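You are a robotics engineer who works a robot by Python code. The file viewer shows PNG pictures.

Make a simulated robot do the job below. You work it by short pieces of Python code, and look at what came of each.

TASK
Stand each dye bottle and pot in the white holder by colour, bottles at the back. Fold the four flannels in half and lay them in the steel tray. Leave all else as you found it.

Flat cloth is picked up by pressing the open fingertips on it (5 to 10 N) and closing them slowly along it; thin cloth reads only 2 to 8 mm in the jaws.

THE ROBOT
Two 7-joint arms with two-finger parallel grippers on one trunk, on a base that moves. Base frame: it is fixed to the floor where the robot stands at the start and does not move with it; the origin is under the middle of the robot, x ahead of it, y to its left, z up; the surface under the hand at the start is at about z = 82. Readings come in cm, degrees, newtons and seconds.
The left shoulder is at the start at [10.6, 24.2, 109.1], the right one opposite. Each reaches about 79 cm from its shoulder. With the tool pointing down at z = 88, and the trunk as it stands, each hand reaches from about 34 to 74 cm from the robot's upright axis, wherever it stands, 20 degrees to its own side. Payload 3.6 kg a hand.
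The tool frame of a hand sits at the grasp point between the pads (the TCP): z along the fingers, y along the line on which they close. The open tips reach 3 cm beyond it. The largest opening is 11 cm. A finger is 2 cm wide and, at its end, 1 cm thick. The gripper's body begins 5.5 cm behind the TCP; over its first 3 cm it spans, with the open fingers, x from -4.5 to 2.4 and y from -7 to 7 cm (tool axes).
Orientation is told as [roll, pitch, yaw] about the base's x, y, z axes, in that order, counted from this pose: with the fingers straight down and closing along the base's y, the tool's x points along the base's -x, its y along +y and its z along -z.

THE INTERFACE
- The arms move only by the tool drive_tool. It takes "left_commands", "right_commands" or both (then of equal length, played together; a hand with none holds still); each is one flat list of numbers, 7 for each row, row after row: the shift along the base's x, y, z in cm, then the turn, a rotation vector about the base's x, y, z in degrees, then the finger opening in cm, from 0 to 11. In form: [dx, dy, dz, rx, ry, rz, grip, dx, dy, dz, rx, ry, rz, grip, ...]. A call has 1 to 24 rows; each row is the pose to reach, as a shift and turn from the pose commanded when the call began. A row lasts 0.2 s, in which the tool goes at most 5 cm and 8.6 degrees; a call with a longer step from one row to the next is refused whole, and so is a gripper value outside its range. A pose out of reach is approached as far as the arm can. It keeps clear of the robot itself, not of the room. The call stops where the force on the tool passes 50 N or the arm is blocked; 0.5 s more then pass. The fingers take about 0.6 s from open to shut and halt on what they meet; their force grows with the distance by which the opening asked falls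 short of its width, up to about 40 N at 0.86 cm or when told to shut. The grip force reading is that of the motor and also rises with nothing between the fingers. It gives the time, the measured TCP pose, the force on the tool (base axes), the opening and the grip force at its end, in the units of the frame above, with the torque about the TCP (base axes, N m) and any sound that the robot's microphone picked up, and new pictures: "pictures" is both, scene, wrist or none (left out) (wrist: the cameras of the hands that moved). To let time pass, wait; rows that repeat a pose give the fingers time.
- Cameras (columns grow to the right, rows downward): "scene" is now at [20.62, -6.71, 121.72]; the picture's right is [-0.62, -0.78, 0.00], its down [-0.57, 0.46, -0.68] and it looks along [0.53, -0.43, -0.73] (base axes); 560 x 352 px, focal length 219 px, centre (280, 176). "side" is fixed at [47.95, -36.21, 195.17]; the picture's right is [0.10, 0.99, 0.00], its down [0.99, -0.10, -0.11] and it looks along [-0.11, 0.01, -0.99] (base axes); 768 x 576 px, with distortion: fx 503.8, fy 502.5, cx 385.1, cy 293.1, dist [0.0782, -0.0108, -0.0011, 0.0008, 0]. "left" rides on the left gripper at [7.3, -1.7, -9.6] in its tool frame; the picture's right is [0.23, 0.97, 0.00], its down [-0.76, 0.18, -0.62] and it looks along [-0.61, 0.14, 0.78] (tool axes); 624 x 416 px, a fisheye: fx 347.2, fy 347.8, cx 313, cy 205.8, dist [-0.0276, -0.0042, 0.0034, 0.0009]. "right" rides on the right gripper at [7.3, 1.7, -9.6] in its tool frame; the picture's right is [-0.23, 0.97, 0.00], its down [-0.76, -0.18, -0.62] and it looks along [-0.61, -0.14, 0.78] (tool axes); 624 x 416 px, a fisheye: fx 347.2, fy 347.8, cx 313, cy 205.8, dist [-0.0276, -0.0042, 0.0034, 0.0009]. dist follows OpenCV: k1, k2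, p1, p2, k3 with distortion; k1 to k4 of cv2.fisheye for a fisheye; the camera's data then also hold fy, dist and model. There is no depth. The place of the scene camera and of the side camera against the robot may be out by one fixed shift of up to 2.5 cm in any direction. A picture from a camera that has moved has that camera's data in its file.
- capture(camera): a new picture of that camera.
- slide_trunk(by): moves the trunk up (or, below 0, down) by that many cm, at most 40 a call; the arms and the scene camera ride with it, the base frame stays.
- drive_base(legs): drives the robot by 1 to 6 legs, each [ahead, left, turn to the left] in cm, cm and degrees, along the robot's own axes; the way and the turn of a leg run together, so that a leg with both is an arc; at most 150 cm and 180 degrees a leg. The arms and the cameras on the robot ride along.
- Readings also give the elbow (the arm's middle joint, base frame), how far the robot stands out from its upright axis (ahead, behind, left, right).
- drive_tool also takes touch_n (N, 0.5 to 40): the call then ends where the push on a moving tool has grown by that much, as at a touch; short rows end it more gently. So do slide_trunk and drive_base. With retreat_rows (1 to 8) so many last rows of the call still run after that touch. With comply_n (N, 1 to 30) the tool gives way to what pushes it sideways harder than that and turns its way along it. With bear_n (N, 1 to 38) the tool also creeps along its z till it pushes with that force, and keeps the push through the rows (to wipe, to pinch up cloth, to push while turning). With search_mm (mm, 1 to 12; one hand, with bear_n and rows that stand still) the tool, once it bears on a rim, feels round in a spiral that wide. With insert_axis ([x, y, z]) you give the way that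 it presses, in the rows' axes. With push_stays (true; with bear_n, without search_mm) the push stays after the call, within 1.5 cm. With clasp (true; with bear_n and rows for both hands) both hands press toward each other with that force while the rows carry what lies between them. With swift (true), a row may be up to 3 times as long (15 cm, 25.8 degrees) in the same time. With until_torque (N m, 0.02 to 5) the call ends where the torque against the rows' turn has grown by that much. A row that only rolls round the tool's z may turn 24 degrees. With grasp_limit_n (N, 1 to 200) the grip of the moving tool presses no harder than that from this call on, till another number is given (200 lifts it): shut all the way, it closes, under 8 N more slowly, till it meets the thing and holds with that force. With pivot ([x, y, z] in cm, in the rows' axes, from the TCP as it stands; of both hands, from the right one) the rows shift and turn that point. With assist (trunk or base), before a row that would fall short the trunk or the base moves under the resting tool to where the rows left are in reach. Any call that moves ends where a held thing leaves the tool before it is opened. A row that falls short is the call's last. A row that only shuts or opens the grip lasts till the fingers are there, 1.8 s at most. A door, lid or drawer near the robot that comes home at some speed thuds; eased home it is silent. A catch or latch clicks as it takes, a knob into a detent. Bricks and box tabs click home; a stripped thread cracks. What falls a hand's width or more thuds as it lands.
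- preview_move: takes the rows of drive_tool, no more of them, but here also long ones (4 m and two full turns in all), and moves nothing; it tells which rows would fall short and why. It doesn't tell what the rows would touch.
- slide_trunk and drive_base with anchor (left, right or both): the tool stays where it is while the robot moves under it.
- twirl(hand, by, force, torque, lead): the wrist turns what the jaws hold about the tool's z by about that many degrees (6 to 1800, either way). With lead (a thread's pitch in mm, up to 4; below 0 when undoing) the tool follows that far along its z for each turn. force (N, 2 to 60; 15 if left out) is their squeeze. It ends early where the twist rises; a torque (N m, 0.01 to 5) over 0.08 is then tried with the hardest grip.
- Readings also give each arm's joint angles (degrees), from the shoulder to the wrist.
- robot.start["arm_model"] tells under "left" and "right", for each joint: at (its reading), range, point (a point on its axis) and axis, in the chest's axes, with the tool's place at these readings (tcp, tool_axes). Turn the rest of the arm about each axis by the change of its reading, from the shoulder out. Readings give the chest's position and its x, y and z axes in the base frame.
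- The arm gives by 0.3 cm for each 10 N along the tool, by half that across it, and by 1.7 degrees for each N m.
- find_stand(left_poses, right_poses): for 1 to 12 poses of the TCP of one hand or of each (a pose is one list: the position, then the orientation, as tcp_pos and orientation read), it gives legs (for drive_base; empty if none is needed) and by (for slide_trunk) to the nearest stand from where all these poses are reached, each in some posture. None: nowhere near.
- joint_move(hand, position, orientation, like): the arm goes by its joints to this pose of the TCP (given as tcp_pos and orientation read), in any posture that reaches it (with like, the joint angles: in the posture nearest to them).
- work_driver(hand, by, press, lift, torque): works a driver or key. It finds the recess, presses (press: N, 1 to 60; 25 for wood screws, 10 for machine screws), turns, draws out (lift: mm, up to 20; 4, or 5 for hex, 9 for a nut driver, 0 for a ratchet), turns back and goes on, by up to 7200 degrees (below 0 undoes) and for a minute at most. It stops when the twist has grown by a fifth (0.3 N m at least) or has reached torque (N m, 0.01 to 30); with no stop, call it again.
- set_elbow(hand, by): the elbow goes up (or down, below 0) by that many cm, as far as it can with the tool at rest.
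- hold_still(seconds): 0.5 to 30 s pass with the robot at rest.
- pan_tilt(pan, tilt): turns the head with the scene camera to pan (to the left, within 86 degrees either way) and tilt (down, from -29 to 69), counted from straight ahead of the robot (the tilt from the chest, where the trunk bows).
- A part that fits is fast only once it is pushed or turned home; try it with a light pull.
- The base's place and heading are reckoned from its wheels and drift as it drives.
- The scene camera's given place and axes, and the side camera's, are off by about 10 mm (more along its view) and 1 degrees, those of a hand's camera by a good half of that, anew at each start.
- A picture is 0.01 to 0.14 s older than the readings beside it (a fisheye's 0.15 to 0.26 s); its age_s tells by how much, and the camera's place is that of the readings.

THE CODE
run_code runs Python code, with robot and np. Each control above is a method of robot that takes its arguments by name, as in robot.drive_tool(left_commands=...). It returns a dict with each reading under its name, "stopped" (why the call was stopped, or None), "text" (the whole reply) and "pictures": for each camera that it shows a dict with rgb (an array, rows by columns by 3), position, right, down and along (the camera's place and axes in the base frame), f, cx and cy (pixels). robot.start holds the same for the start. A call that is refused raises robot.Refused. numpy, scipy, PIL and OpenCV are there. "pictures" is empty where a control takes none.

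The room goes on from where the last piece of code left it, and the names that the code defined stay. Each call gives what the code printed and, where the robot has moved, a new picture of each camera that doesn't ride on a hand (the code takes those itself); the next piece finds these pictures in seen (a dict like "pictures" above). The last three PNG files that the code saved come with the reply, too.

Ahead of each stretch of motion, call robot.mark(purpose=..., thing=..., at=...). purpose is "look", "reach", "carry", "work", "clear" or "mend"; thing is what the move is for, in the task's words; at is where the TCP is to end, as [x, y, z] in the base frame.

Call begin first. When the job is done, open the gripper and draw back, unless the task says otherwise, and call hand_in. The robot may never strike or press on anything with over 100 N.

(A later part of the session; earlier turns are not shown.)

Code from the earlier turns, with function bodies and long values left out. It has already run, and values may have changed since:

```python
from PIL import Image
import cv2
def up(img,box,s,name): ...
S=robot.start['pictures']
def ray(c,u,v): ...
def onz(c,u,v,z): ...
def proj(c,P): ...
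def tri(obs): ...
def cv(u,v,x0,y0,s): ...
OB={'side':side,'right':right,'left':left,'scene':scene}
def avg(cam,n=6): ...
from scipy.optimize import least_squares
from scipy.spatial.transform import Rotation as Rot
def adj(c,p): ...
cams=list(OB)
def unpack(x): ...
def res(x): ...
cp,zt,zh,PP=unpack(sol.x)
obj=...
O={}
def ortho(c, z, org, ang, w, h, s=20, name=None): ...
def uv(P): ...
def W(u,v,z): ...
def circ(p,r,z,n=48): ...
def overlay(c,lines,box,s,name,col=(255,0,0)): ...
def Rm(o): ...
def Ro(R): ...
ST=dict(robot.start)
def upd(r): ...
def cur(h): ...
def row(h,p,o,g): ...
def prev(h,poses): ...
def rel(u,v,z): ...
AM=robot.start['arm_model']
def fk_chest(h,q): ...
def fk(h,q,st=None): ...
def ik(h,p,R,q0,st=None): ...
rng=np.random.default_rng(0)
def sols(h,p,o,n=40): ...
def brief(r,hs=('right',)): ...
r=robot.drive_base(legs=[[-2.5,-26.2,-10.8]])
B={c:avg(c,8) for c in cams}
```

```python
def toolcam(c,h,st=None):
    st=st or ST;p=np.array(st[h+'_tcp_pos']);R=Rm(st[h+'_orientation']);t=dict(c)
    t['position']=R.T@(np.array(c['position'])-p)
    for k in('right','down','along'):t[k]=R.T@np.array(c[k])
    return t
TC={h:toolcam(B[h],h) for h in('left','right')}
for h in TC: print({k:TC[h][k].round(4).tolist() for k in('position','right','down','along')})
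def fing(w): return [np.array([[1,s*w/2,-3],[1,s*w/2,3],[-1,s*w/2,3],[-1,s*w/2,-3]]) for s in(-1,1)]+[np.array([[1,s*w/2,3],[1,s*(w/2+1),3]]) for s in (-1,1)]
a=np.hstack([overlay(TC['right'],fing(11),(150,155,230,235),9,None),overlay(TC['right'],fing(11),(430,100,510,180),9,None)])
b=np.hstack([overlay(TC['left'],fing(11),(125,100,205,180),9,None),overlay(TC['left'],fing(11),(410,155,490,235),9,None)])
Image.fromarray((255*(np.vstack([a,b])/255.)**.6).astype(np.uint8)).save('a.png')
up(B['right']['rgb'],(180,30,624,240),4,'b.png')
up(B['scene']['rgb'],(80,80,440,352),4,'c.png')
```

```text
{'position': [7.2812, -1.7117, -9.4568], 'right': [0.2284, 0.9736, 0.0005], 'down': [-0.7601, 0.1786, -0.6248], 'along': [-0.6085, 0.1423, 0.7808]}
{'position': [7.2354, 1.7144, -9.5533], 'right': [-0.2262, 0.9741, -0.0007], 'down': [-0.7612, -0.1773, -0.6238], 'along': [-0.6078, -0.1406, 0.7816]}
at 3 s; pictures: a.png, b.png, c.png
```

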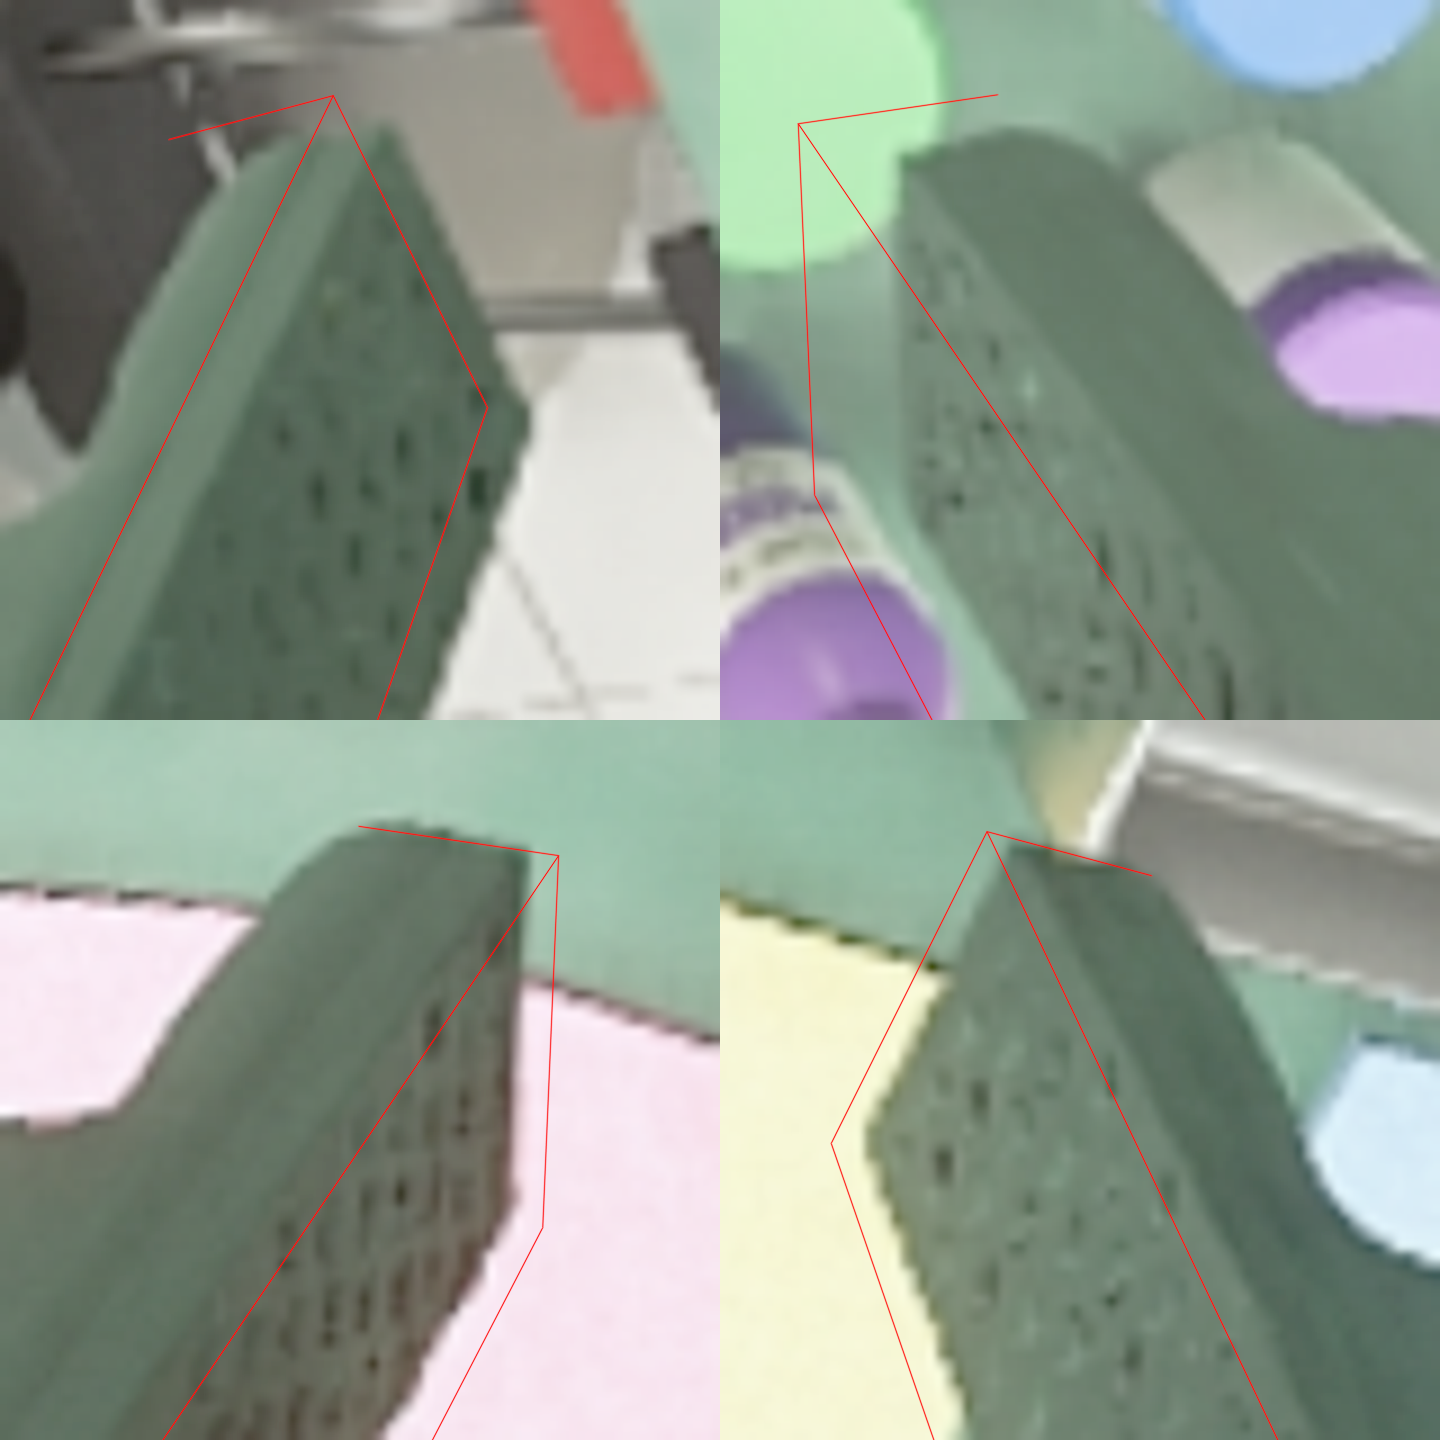

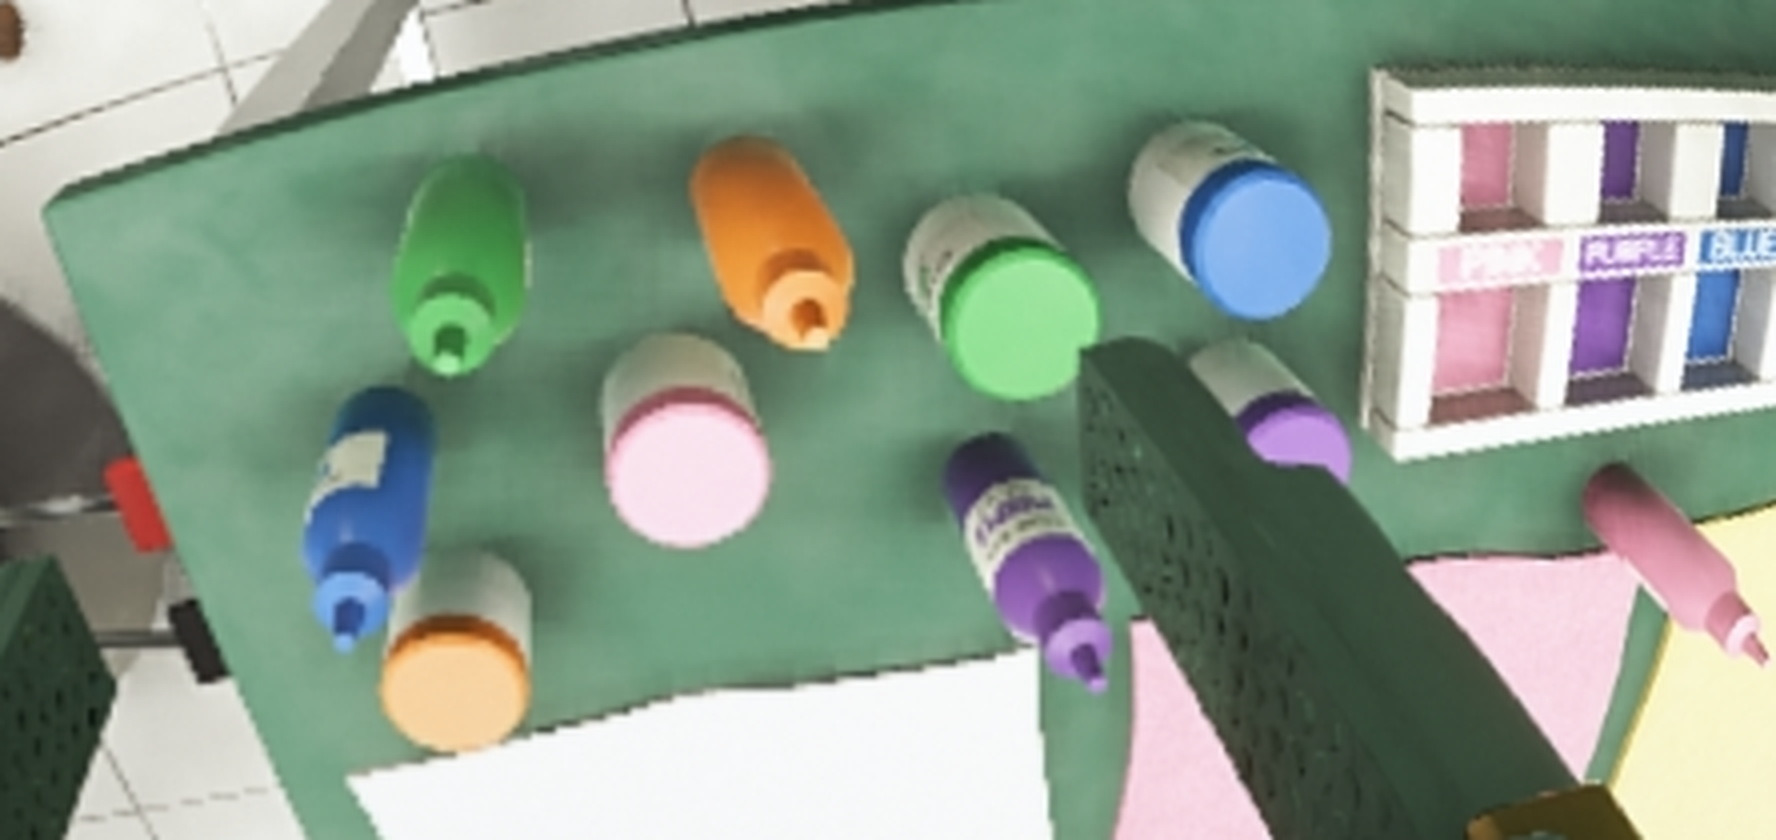

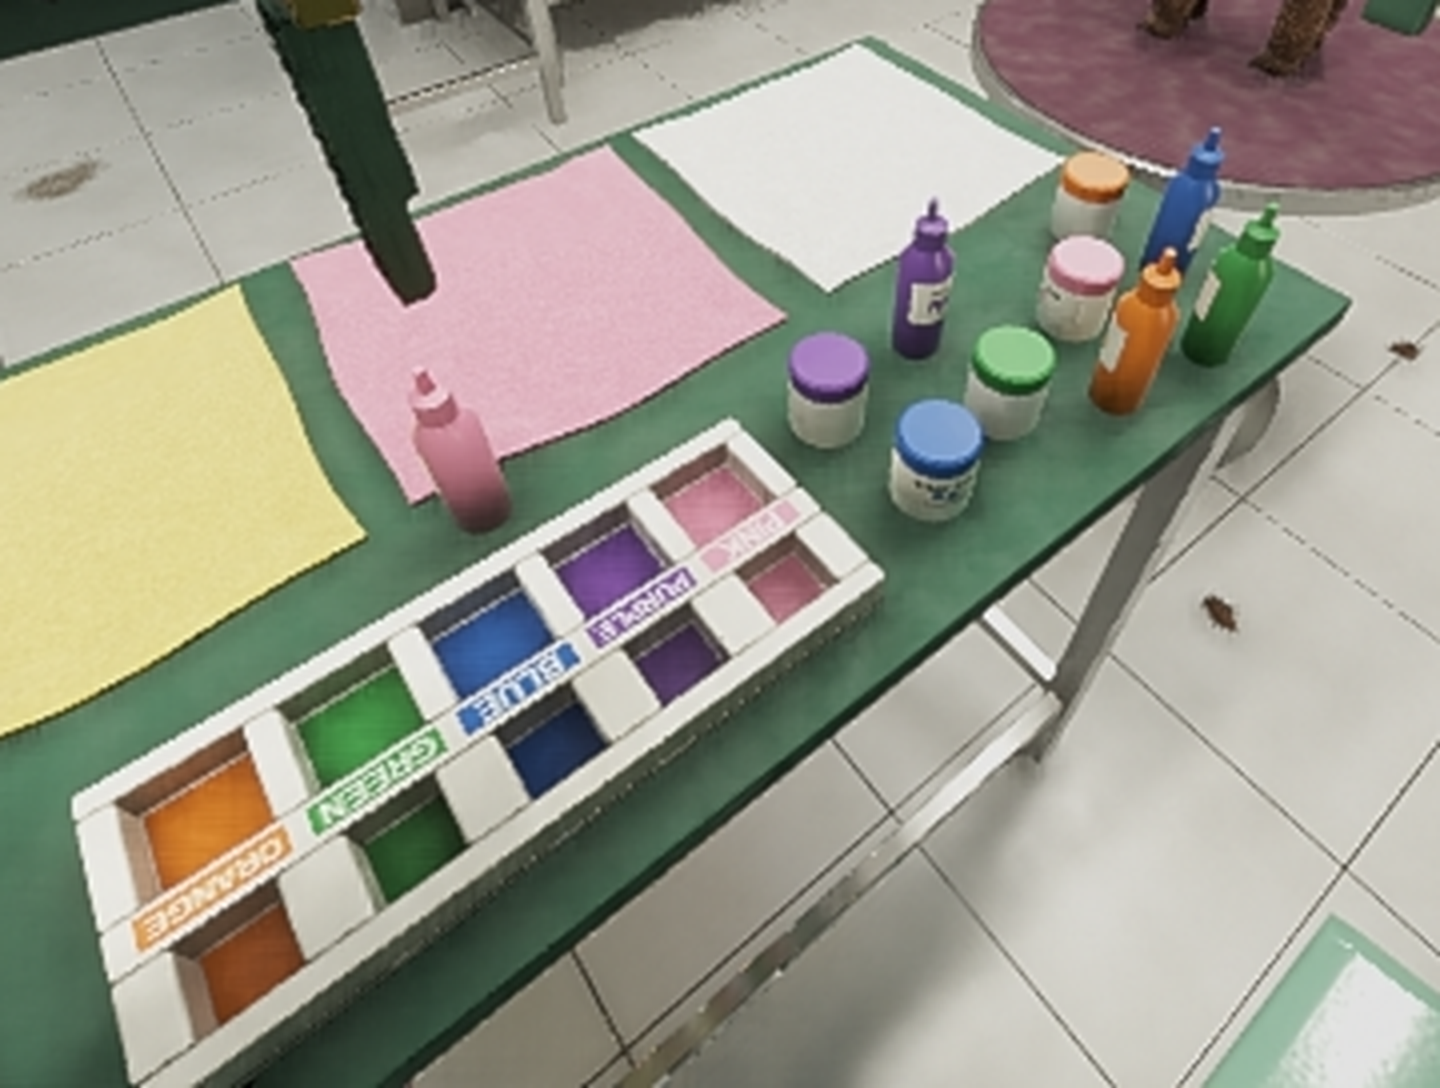

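```python
def camR(c): return np.array([c['right'],c['down'],c['along']]).T
def setcam(c,p,R):
    c=dict(c);c['position']=p;c['right'],c['down'],c['along']=R.T;return c
def mount(c,m):  # m: shift and turn in the camera's own axes
    R=camR(c);return setcam(c,np.array(c['position'])+R@m[:3],R@Rot.from_rotvec(np.radians(m[3:])).as_matrix())
NOM={h:setcam(TC[h],np.array([7.28,1.7*s,-9.55]),camR(TC[h])) for h,s in(('right',1),('left',-1))}
FO={'right':{'f-+':cv(391,125,150,155,9),'f--':cv(531,415,150,155,9),'f++':cv(177,158,430,100,9),'f+-':cv(185,505,430,100,9),
             's-2':cv(211,676,0,0,2),'s-1':cv(357,677,0,0,2),'s+1':cv(902,611,0,0,2),'s+2':cv(1108,556,0,0,2)},
    'left':{'f-+':cv(530,130,125,100,9),'f--':cv(519,485,125,100,9),'f++':cv(293,123,410,155,9),'f+-':cv(144,420,410,155,9),
             's-2':cv(169,576,0,0,2),'s-1':cv(391,633,0,0,2),'s+1':cv(938,687,0,0,2),'s+2':cv(1073,682,0,0,2)}}
VIEWS=[]
for c in cams:
    o=dict(OB[c]);o.update({k:v[c] for k,v in obj.items() if c in v})
    VIEWS.append(dict(cam=c,c=S[c],stand=0,obs=o))
VIEWS.append(dict(cam='right',c=B['right'],stand=1,obs={k:cv(*v,180,30,4) for k,v in {'pot_blue':(1263,244),'pot_green':(1025,328),'pot_pink':(689,477),'pot_orange':(455,698),'bot_green':(448,367),'bot_orange':(818,342),'bot_blue':(344,644),'bot_purple':(1097,686),'bot_pink':(1762,660),'H1':(1412,89),'H4':(1395,461),'A1':(346,776),'A2':(1037,649),'B1':(1130,621),'T1':(43,211)}.items()}))
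VIEWS.append(dict(cam='scene',c=B['scene'],stand=1,obs={k:cv(*v,80,80,4) for k,v in {'pot_blue':(938,429),'pot_green':(1013,352),'pot_pink':(1086,259),'pot_orange':(1096,168),'pot_purple':(829,358),'bot_green':(1274,206),'bot_orange':(1170,251),'bot_blue':(1216,130),'bot_purple':(933,201),'bot_pink':(420,371),'H1':(885,574),'H4':(729,417),'H3':(71,801),'A2':(829,291),'A3':(632,133),'A4':(861,44),'B1':(787,317),'B2':(411,503),'B3':(291,262),'B4':(609,146),'C1':(366,538),'C4':(238,284),'T1':(1351,299)}.items()}))
VIEWS.append(dict(cam='left',c=B['left'],stand=1,obs={k:cv(*v,0,0,2) for k,v in {'pot_purple':(152,140),'pot_green':(47,41),'bot_pink':(428,350),'H4':(249,158),'H3':(815,263),'H2':(895,55),'A2':(120,226),'B1':(159,228),'B2':(511,294),'B3':(461,554),'C1':(555,297),'C4':(503,557),'C3':(783,596),'D1':(961,381),'D2':(1151,448),'D4':(808,596)}.items()}))
def drift(c,d,ctr):
    R=Rot.from_euler('z',d[2],degrees=True).as_matrix();ctr=np.r_[ctr[:2],0]
    return setcam(c,R@(np.array(c['position'])-ctr)+ctr+np.r_[d[:2],0],R@camR(c))
STANDS=[np.array([.34,0]),np.array([-5.16,-25.58])]
def BA(VIEWS,verbose=True):
    pn=sorted({k for v in VIEWS for k in v['obs']});pn=[k for k in pn if sum(k in v['obs'] for v in VIEWS)>1]
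    init={**PP,**O};P0=np.array([init[k][:2] for k in pn]);nv=len(VIEWS);ns=len(STANDS)
    def un(x):
        i=0
        def t(n):
            nonlocal i;i+=n;return x[i-n:i]
        D=dict(m={c:t(6) for c in cams},dr=np.r_[np.zeros(3),t(3*(ns-1))].reshape(-1,3),ve=t(6*nv).reshape(-1,6),z=t(4),f=t(7))
        P=t(2*len(pn)).reshape(-1,2);zt,zh,zp,zb=D['z']
        D['P']={k:np.r_[P[j],zt+(zh if k[0]=='H' else 0 if k[0]=='T' else zp if k[0]=='p' else zb if k[0]=='b' else .15)] for j,k in enumerate(pn)}
        return D
    def res(x):
        D=un(x);r=[]
        for j,v in enumerate(VIEWS):
            c=mount(v['c'],D['m'][v['cam']]);c=adj(c,D['ve'][j])
            if v['cam']!='side':c=drift(c,D['dr'][v['stand']],STANDS[v['stand']])
            ks=[k for k in v['obs'] if k in pn]
            r+=list((proj(c,[D['P'][k] for k in ks])-np.array([v['obs'][k] for k in ks])).ravel()/.5)
            r+=list(D['ve'][j]/([.2]*3+[.25]*3 if v['cam'] in('left','right') else [.08]*3+[.1]*3))
        a,b,cz,sx,sz,y1,y2=D['f']
        for h in FO:
            c=mount(NOM[h],D['m'][h])
            for k,q in FO[h].items():
                s=1 if k[1]=='+' else -1
                P=[a if k[2]=='+' else -a,s*b,cz] if k[0]=='f' else [sx,s*(y1 if k[2]=='1' else y2),sz]
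                r+=list((proj(c,P)[0]-q)/.7)
        r+=[(a-1)/.1,(b-5.5)/.05,(cz-3)/.07,(sx-2.3)/.3,(D['z'][0]-82)/.7]
        for c in cams:r+=list(D['m'][c]/([.4]*3+[.6]*3 if c in FO else [1.5]*3+[1]*3))
        r+=list(D['dr'][1:].ravel()/1.)
        return np.array(r)
    x0=np.r_[np.zeros(24+3*(ns-1)+6*nv),82.2,2.5,4.9,11,1,5.5,3,2.3,-6,2.5,5,P0.ravel()]
    s=least_squares(res,x0,loss='soft_l1');D=un(s.x)
    if verbose: print('rms',np.sqrt(np.mean(s.fun**2)),'\n',{k:D[k] for k in('m','dr','z','f')},'\n',D['ve'])
    return D
D=BA(VIEWS)
for k,p in D['P'].items():
    if k[0] in'pbH':print(k,p)
```

```text
rms 0.6462243928530174 
 {'m': {'side': array([-0.62,  0.24,  0.89,  0.27,  0.14,  0.31]), 'right': array([-0.44,  0.05,  0.23,  0.46,  0.31, -0.01]), 'left': array([ 0.01, -0.12,  0.4 , -0.19, -0.15, -0.07]), 'scene': array([-0.62,  0.39, -0.09, -0.6 , -0.1 , -0.15])}, 'dr': array([[ 0.  ,  0.  ,  0.  ],
       [ 0.17, -0.06, -0.22]]), 'z': array([82.14,  2.49,  4.9 , 10.91]), 'f': array([ 0.93,  5.52,  2.99,  2.4 , -6.38,  2.43,  4.43])} 
 [[ 0.   -0.   -0.    0.    0.   -0.  ]
 [ 0.21 -0.05 -0.23  0.24  0.06 -0.12]
 [-0.05  0.    0.28 -0.12  0.07 -0.03]
 [-0.02  0.01  0.04  0.01 -0.    0.  ]
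 [ 0.03 -0.03 -0.28  0.27 -0.3  -0.05]
 [ 0.02 -0.01 -0.04 -0.01  0.01 -0.  ]
 [-0.14  0.1   0.26 -0.17  0.06 -0.02]]
H1 [ 25.53 -54.16  84.63]
H2 [ 31.56 -22.51  84.63]
H3 [ 43.85 -24.89  84.63]
H4 [ 37.87 -56.5   84.63]
bot_blue [ 26.26 -87.    93.05]
bot_green [ 20.79 -81.63  93.05]
bot_orange [ 23.3  -74.28  93.05]
bot_pink [ 45.   -44.42  93.05]
bot_purple [ 35.05 -70.11  93.05]
pot_blue [ 27.7  -61.33  87.04]
pot_green [ 27.81 -68.67  87.04]
pot_orange [ 32.85 -87.54  87.04]
pot_pink [ 28.69 -78.58  87.04]
pot_purple [ 35.2  -61.51  87.04]
at 3 s; pictures: none, as the robot has not moved
```

```python
MNT=D['m']
def told(P,j=1):
    d=D['dr'][j];ctr=np.r_[STANDS[j],0];return Rot.from_euler('z',-d[2],degrees=True).apply(np.array(P)-ctr-np.r_[d[:2],0])+ctr
Q={k:told(p) for k,p in D['P'].items()}
d=(Q['H2']-Q['H1'])+(Q['H3']-Q['H4']);ANG=np.degrees(np.arctan2(-d[0],d[1]));a=np.radians(ANG)
EV=np.array([np.cos(a),np.sin(a),0]);EU=np.array([-np.sin(a),np.cos(a),0])
HC=(Q['H1']+Q['H2']+Q['H3']+Q['H4'])/4;H1=HC-16.1*EU-6.27*EV;H1[2]=0
ZT=D['z'][0];ZH=ZT+2.5;print(ANG,H1,ZT)
COL=['pink','purple','blue','green','orange']
POCK={'pot_'+c:(16.1+6.17*(i-2),9.05) for i,c in enumerate(COL)};POCK.update({'bot_'+c:(16.1+6.17*(i-2),2.93) for i,c in enumerate(COL)})
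def fix(c,h): return mount(c,MNT[h])
def shot(h,n=4): return fix(avg(h,n),h)
def rounded(pts,r):
    pts=[np.array(p,float) for p in pts];out=[pts[0]]
    for i in range(1,len(pts)-1):
        a,b,c=pts[i-1:i+2];la,lc=np.linalg.norm(a-b),np.linalg.norm(c-b);ri=r[i-1] if np.ndim(r) else r
        ra=min(ri,la*(1 if i==1 else .5));rc=min(ri,lc*(1 if i==len(pts)-2 else .5))
        A=b+(a-b)/la*ra;C=b+(c-b)/lc*rc
        out+=[(1-t)**2*A+2*t*(1-t)*b+t*t*C for t in np.linspace(0,1,15)]
    out.append(pts[-1]);out=np.array(out)
    s=np.r_[0,np.cumsum(np.linalg.norm(np.diff(out,axis=0),axis=1)+1e-9)]
    return lambda f:np.array([np.interp(f*s[-1],s,out[:,k]) for k in range(3)]),s[-1]
def prof(n,ramp=.3):
    t=(np.arange(n)+.5)/n;v=np.minimum(1,np.minimum(t,1-t)/ramp+.12);return np.cumsum(v)/v.sum()
def win(f,w): x=np.clip((f-w[0])/(w[1]-w[0]),0,1);return .5*x+.5*x*x*(3-2*x)
GR={'left':11.,'right':11.}
def plan(h,pts,o=None,g=None,r=5,tw=(0,1),gw=(0,1),v=4.5,n=None,start=None):
    p0,Rc,g0=start or (*cur(h),GR[h]);F,L=rounded([p0]+list(pts),r)
    rv=np.zeros(3) if o is None else Rot.from_matrix((Rm(o) if np.ndim(o)==1 else o)@Rc.T).as_rotvec();g=g0 if g is None else g
    for m in ([n] if n else range(2,60)):
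        f=prof(m);P=np.array([F(x) for x in f]);w=win(f,tw)
        if n or (np.max(np.diff(np.r_[0,f]))*L<=v and np.degrees(np.linalg.norm(rv))*np.max(np.diff(np.r_[0,w]))<=8.3):break
    return [(P[i],Rot.from_rotvec(rv*w[i]).as_matrix()@Rc,g0+(g-g0)*win(f[i],gw)) for i in range(m)]
def flat(h,T): return [float(x) for p,R,g in T for x in row(h,p,R,g)]
def go(check=True,**kw):
    a={};hs=[h for h in('left','right') if h in kw]
    Ts={h:kw.pop(h) for h in hs};n=max(len(T) for T in Ts.values())
    for h,T in Ts.items(): a[h+'_commands']=flat(h,T+[T[-1]]*(n-len(T)))
    if check:
        t=robot.preview_move(**a)['text']
        if 'every row' not in t: raise Exception(t)
    r=robot.drive_tool(**a,**kw)
    for h,T in Ts.items():GR[h]=float(T[-1][2])
    print(n,'rows');brief(r,hs);return r
def mark(p,t,at): robot.mark(purpose=p,thing=t,at=[round(float(x),1) for x in at])
# joint path of the right arm
tgt=Q['pot_purple']*[1,1,0]+[0,0,103];o=[0,0,ANG+30]
for q1 in(110,125,140):
    q,e=ik('right',tgt,Rm(o),np.array([q1,55,-90,125,150,-120,80.]));print(q,e,fk('right',q)[2][3])
q0=np.array(ST['right_joint angles'])
q,e=ik('right',tgt,Rm(o),np.array([130,55,-95,125,150,-110,75.]))
for t in np.linspace(0,1,9):
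    p,R,pts=fk('right',q0+(q-q0)*t);print(p,R[:,2],pts[3])
print(q)
```

```text
-10.536794695681882 [ 25.48 -53.99   0.  ] 82.1390183606115
[ 120.33   59.25  -85.55  113.35  152.47 -130.16   73.35] 0.00024525827592543597 [ 13.73 -79.24 114.52]
[ 124.2    59.32  -90.35  113.35  151.41 -126.77   70.59] 0.0002142180572758001 [ 13.38 -79.19 115.47]
[ 128.29   59.21  -95.4   113.35  150.51 -123.33   67.82] 0.0002551179728734565 [ 13.03 -79.1  116.47]
[ 17.27 -77.62 110.58] [-0.01 -0.01 -1.  ] [-11.01 -71.8  129.33]
[ 16.81 -78.48 107.19] [ 0.06  0.13 -0.99] [-12.68 -75.09 123.91]
[ 18.11 -77.9  103.77] [ 0.1   0.25 -0.96] [-12.19 -77.9  118.57]
[ 20.76 -76.06 101.08] [ 0.11  0.35 -0.93] [ -9.72 -80.12 114.05]
[ 24.14 -73.28  99.51] [ 0.08  0.39 -0.92] [ -5.69 -81.66 110.96]
[ 27.61 -69.96  99.1 ] [ 0.04  0.39 -0.92] [ -0.73 -82.39 109.69]
[ 30.71 -66.56  99.69] [-0.    0.32 -0.95] [  4.47 -82.23 110.39]
[ 33.23 -63.54 101.03] [-0.02  0.19 -0.98] [  9.2  -81.12 112.94]
[ 35.17 -61.3  103.  ] [ 0.  0. -1.] [ 12.86 -79.04 116.99]
[ 130.42   59.08  -98.04  113.35  150.11 -121.58   66.42]
at 3 s; pictures: none, as the robot has not moved
```

```python
pl=W(54,8,107)
mark('clear','left hand out of the way of the holder',pl)
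go(left=plan('left',[pl],[0,0,ANG-90],5.0))
tgt=Q['pot_purple']*[1,1,0]+[0,0,107];o=[0,0,ANG+30]
q,e=ik('right',tgt,Rm(o),np.array([135,55,-95,115,150,-115,70.]));print(q,e)
q0=np.array(ST['right_joint angles']);print(min(fk('right',q0+(q-q0)*t)[0][2] for t in np.linspace(0,1,20)))
mark('reach','purple dye pot',tgt)
r=robot.joint_move(hand='right',position=tgt.tolist(),orientation=o,like=q.tolist());brief(r)
def model_lines(keys,pos=None):
    L=[]
    for k in keys:
        p=(pos or Q)[k]
        if k[0]=='p': L+=[circ(p,2.15,ZT+4.85),circ(p,2.08,ZT+.1)]
        else: L+=[circ(p,1.5,ZT+.1),circ(p,.9,ZT+9.4),circ(p,.2,ZT+10.9)]
    return L
def seg(a,b,n=12): return np.linspace(a,b,n)
def rect(u,v,a,b,z): 
    c=[W(u-a,v-b,z),W(u+a,v-b,z),W(u+a,v+b,z),W(u-a,v+b,z)];return np.vstack([seg(c[i],c[(i+1)%4]) for i in range(4)])
def holder_lines(): return [rect(16.1,6.27,16.1,6.27,ZH)]+[rect(*POCK[k],*([2.4]*2 if k[0]=='p' else [1.8]*2),ZH) for k in POCK]
c=shot('right');overlay(c,model_lines(list(O))+holder_lines(),(0,0,624,300),2,'a.png')
```

```text
18 rows
t=6.8 stopped=None
 left p=[43.27, -2.31, 107.02] o=[-0.1, 0.1, -100.6] F=[-0.1, -0.1, 0.2] M=[0.02, -0.03, -0.01] w=5.15 g=0.1 q=[ 129.   65.  -87.  114.  164. -139.   16.]
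[ 137.3    57.08 -100.33  109.57  157.33 -125.7    67.32] 0.00024122996145271066
100.94046743713159
t=10.0 stopped=None
 right p=[35.19, -61.28, 106.97] o=[0.1, 0.0, 19.4] F=[0.2, 0.0, 0.0] M=[0.0, 0.03, 0.0] w=11.0 g=0.1 q=[ 138.   57. -100.  110.  158. -126.   67.]
at 10 s; pictures: scene, side, a.png
```

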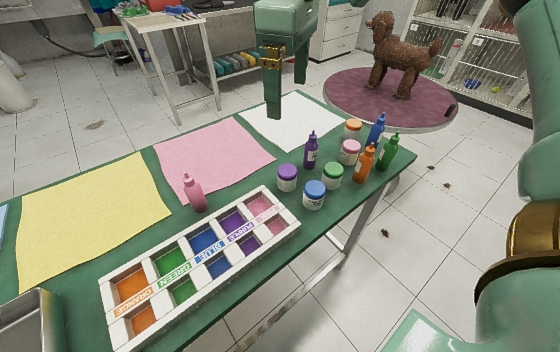

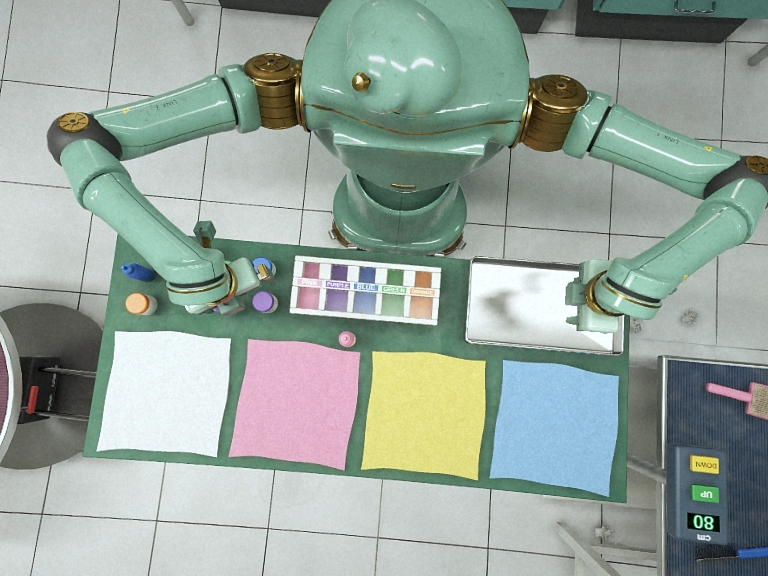

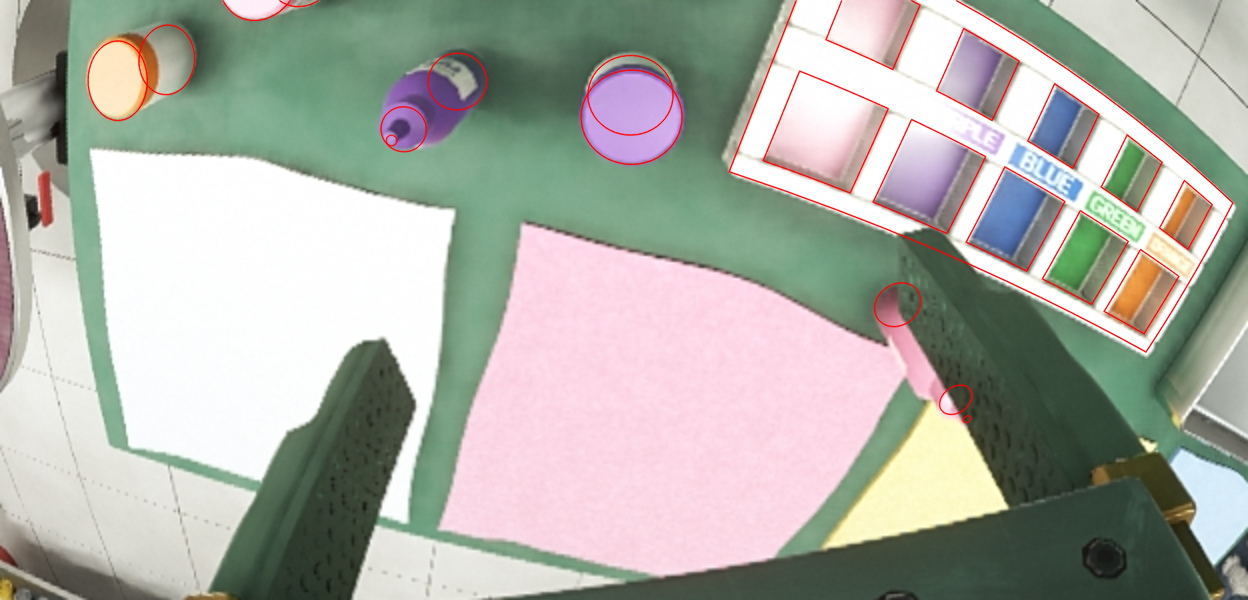

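```python
ZP=ZT+5.9
p=Q['pot_purple']*[1,1,0]+[0,0,ZP]
mark('reach','purple dye pot',p)
go(right=plan('right',[p],[0,0,ANG+30],6.4,gw=(0,.7),v=4))
c=shot('right');overlay(c,model_lines(list(O))+holder_lines(),(0,0,624,330),2,'a.png')
```

```text
7 rows
t=11.7 stopped=None
 right p=[35.21, -61.35, 87.96] o=[0.0, 0.1, 19.6] F=[0.4, -1.0, 0.7] M=[-0.1, -0.02, 0.02] w=6.43 g=0.8 q=[ 109.   62. -100.  119.  121. -101.   58.]
at 12 s; pictures: scene, side, a.png
```

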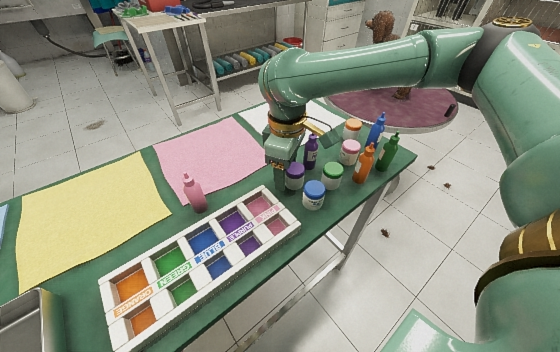

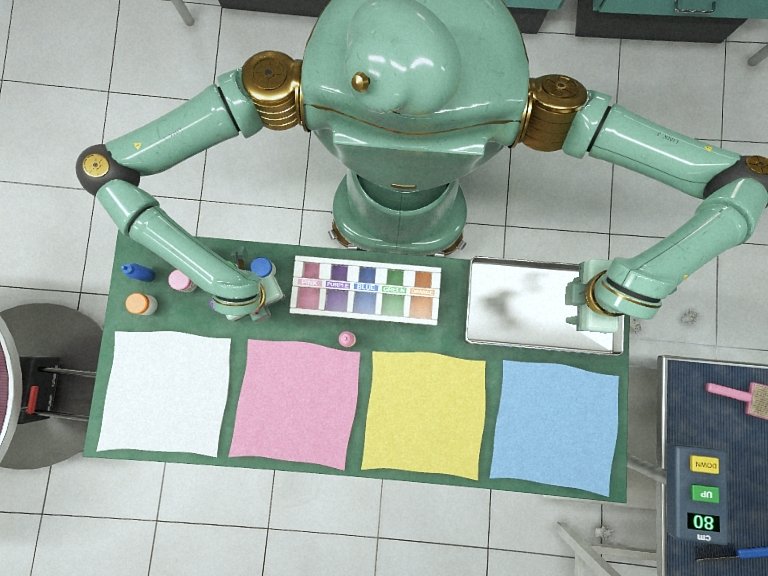

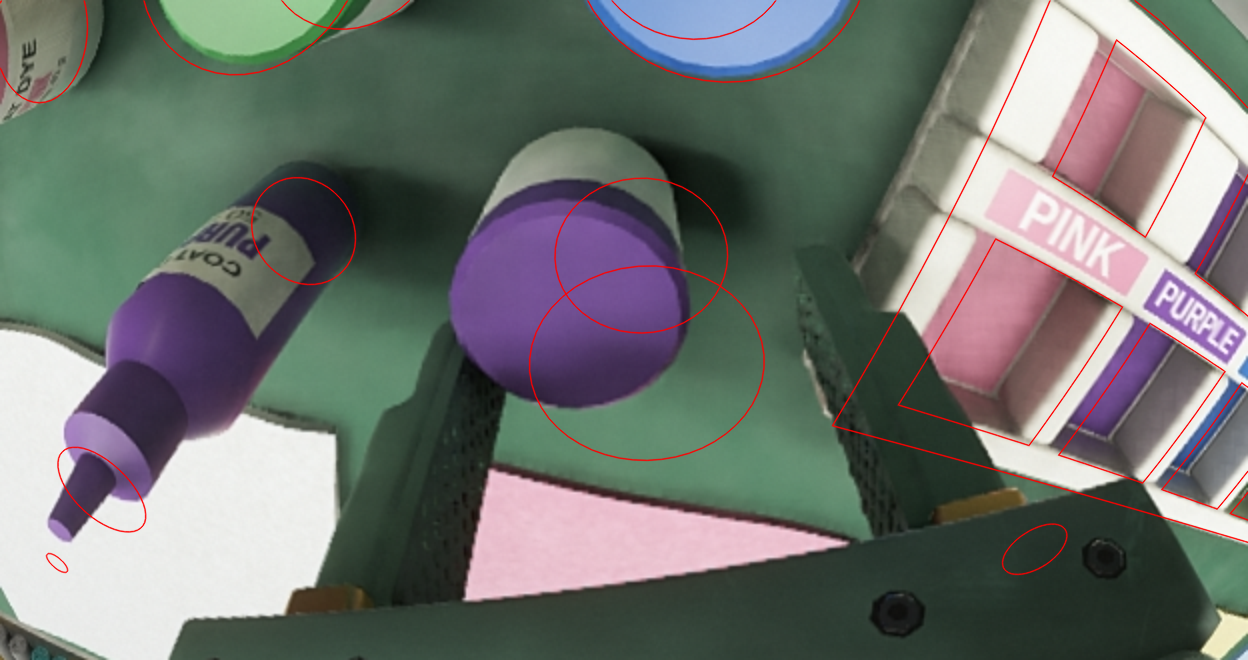

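```python
c=shot('right');print(c['age_s'],c['position'])
overlay(c,model_lines(list(O))+holder_lines(),(0,0,624,330),2,'a.png')
cs=shot('scene');overlay(cs,model_lines(list(O)),(240,110,400,230),8,'b.png')
cl=shot('left');overlay(cl,model_lines(list(O))+holder_lines(),(0,0,624,330),2,'c.png')
```

```text
0.248 [ 28.05 -62.55  97.37]
at 12 s; pictures: a.png, b.png, c.png
```

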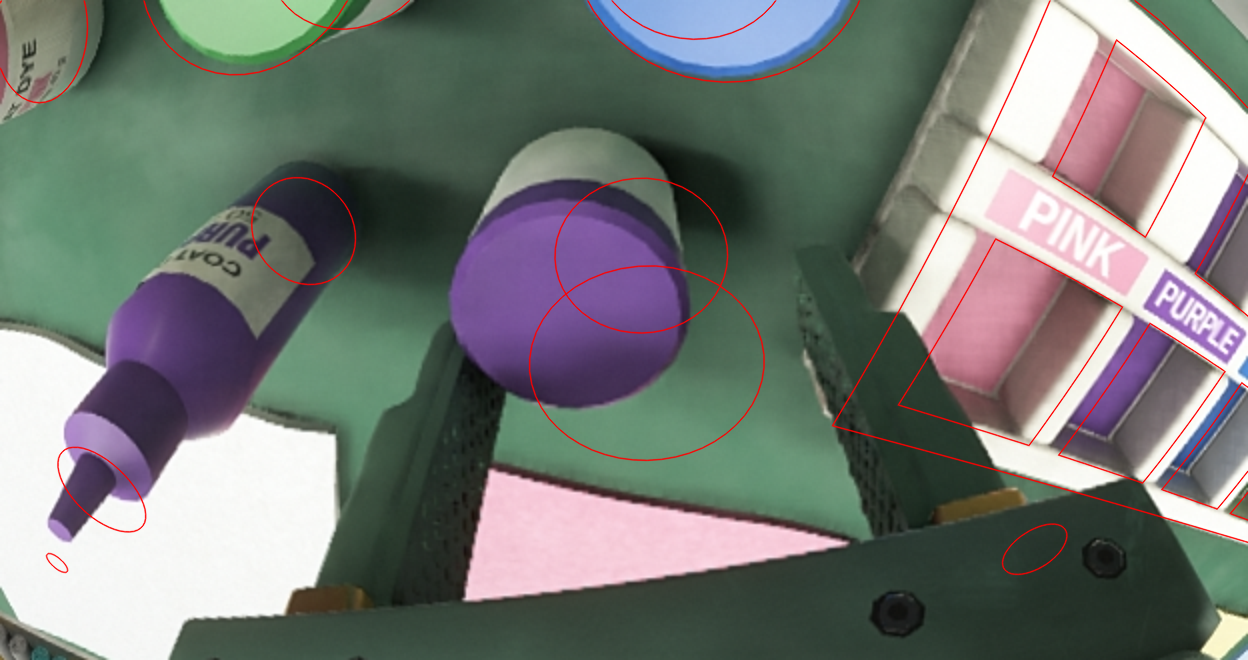

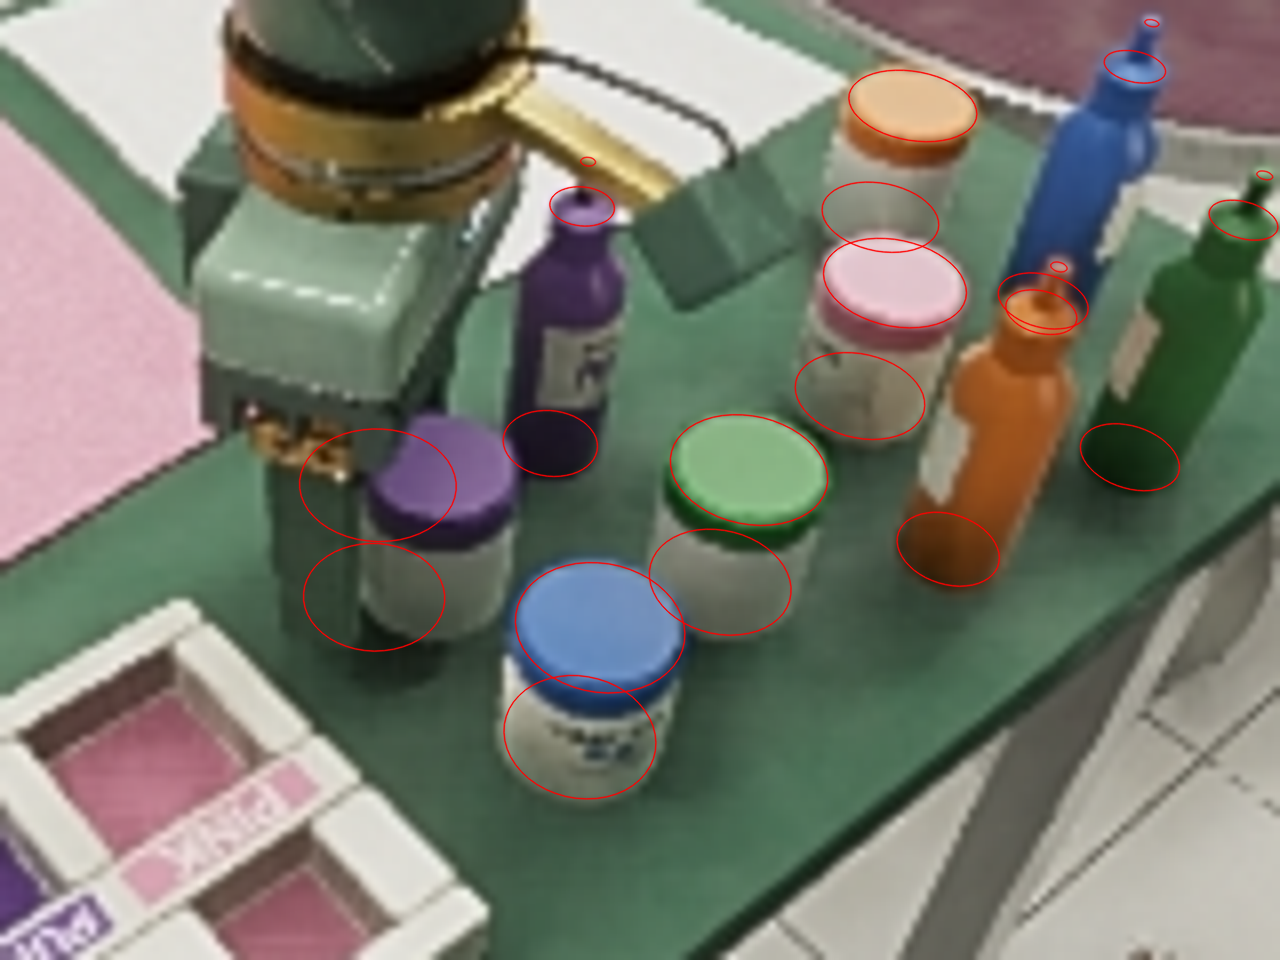

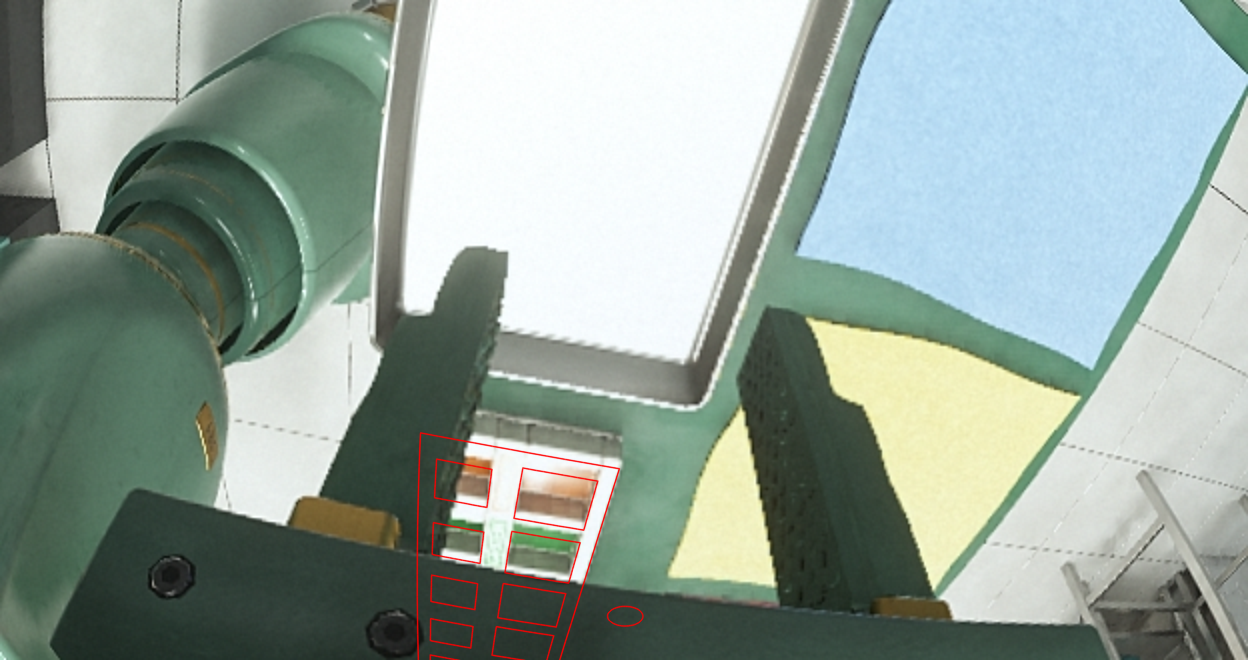

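```python
from scipy import ndimage as ndi
from scipy.spatial import ConvexHull
def gripmask(c,h,w=None):
    # pixels hidden by fingers and body, from the tool's shape
    p,R=cur(h);w=ST[h+'_gripper_width'] if w is None else w;m=np.zeros(c['rgb'].shape[:2],np.uint8)
    def box(x,y,z):
        G=np.array([[a,b,d] for a in np.linspace(*x,3) for b in np.linspace(*y,3) for d in np.linspace(*z,4)])
        cv2.fillConvexPoly(m,cv2.convexHull(proj(c,G@R.T+p).astype(np.int32)),1)
    for s in(-1,1):
        box((-1.05,1.05),(s*(w/2-.1),s*(w/2+1.3)),(-1,3.05));box((-1.3,1.3),(s*(w/2-.1),s*(w/2+2)),(-5.5,0.3))
    for y in np.arange(-6,6,1.):box((-2.4,2.45),(y,y+1),(-8,-5.45))
    return cv2.dilate(m,np.ones((5,5),np.uint8))
def edgefit(c,fn,x0,sig,mask=None,rads=(10,6,3,2),thr=4):
    # fn(x)-> (points Nx3, tangents' second points Nx3)
    im=cv2.GaussianBlur(cv2.cvtColor(c['rgb'],cv2.COLOR_RGB2LAB).astype(np.float32),(0,0),.7);Hh,Ww=im.shape[:2];x=np.array(x0,float);x00=x.copy()
    for rad in rads:
        sel=fn(x,None);P,T=fn(x,sel);q=proj(c,P);t=proj(c,T)-q;t/=np.linalg.norm(t,axis=1)[:,None]+1e-9;n=np.c_[-t[:,1],t[:,0]]
        ok=(q[:,0]>3)&(q[:,0]<Ww-4)&(q[:,1]>3)&(q[:,1]<Hh-4)&((P-c['position'])@c['along']>1)
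        if mask is not None: ok&=mask[np.clip(q[:,1].astype(int),0,Hh-1),np.clip(q[:,0].astype(int),0,Ww-1)]==0
        s=np.arange(-rad-1,rad+1.01,.25);G=(q[:,None]+s[None,:,None]*n[:,None]).astype(np.float32)
        pr=np.stack([ndi.map_coordinates(im[...,k],[G[...,1],G[...,0]],order=1,mode='nearest') for k in range(3)],-1)
        g=np.linalg.norm(pr[:,8:]-pr[:,:-8],axis=2)/2;ss=s[4:-4];j=np.argmax(g*np.exp(-.5*(ss/rad)**2),1);ok&=g[np.arange(len(j)),j]>thr
        tg=q+ss[j][:,None]*n
        def f(y): return np.r_[(((proj(c,fn(y,sel)[0])-tg)*n).sum(1))[ok],(y-x00)/sig]
        r=least_squares(f,x,loss='cauchy',f_scale=max(.7,rad/3));x=r.x
    e=r.fun[:ok.sum()];return x,(int(ok.sum()),round(float(np.median(abs(e))),2))
TH=np.linspace(0,2*np.pi,72,endpoint=False)
def solid_fn(c,prof_,Rb=np.eye(3)):
    # silhouette of a turned solid; x = foot (x,y,z), lean x, lean y (degrees)
    def pts(x,dt=0):
        L=np.vstack([np.c_[r*np.cos(TH+dt),r*np.sin(TH+dt),np.full(len(TH),h)] for r,h in prof_])
        return Rot.from_rotvec(np.radians([x[3],x[4],0])).apply(L)+x[:3]
    def fn(x,sel):
        if sel is None:
            q=proj(c,pts(x));return ConvexHull(q).vertices
        return pts(x)[sel],pts(x,.02)[sel]
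    return fn,pts
POT=[(2.0,4.9),(2.2,4.7),(2.2,3.85),(2.1,.2),(1.95,0)]
def potlines(x): return [Rot.from_rotvec(np.radians([x[3],x[4],0])).apply(circ([0,0],r,h))+x[:3] for r,h in POT]
p0=onz(c,*cv(568,303,0,0,2),ZT+4.85);fn,_=solid_fn(c,POT)
x,e=edgefit(c,fn,[p0[0],p0[1],ZT,0,0],[2,2,1,.1,.1]);print(x,e,'in tool',cur('right')[1].T@(x[:3]-cur('right')[0]))
def holder_fn():
    P=[];T=[]
    for (u,v),a,b,n in[(POCK[k],)+((2.4,2.4,7) if k[0]=='p' else (1.8,1.8,5)) for k in POCK]+[((16.1,6.27),16.1,6.27,25)]:
        for s in(-1,1):
            for t in np.linspace(-.8,.8,n):
                P+=[[u+t*a,v+s*b,0],[u+s*a,v+t*b,0]];T+=[[u+t*a+.1,v+s*b,0],[u+s*a,v+t*b+.1,0]]
    P=np.array(P);T=np.array(T);ctr=np.array([16.1,6.27,0])
    def w(L,x): 
        L=L-ctr;L=L[:,:1]*EU+L[:,1:2]*EV
        return Rot.from_rotvec(np.radians(x[3:])).apply(L)+W(16.1,6.27,ZH)+x[:3]
    return (lambda x,sel:(0 if sel is None else (w(P,x),w(T,x)))),w
hfn,hw=holder_fn()
def hmove(L,x): return Rot.from_rotvec(np.radians(x[3:])).apply(L-W(16.1,6.27,ZH))+W(16.1,6.27,ZH)+x[:3]
xh,e=edgefit(c,hfn,np.zeros(6),[1,1,1,.1,.1,.2],gripmask(c,'right'));print(xh,e)
overlay(c,potlines(x)+[hmove(L,xh) for L in holder_lines()],(200,0,624,280),3,'a.png')
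```

```text
[ 34.16 -62.79  81.96   0.02   0.03] (76, 0.3) in tool [ 1.46 -1.    6.  ]
[ 0.1  -0.23 -0.32  0.02 -0.   -0.5 ] (95, 0.21)
at 12 s; pictures: a.png
```

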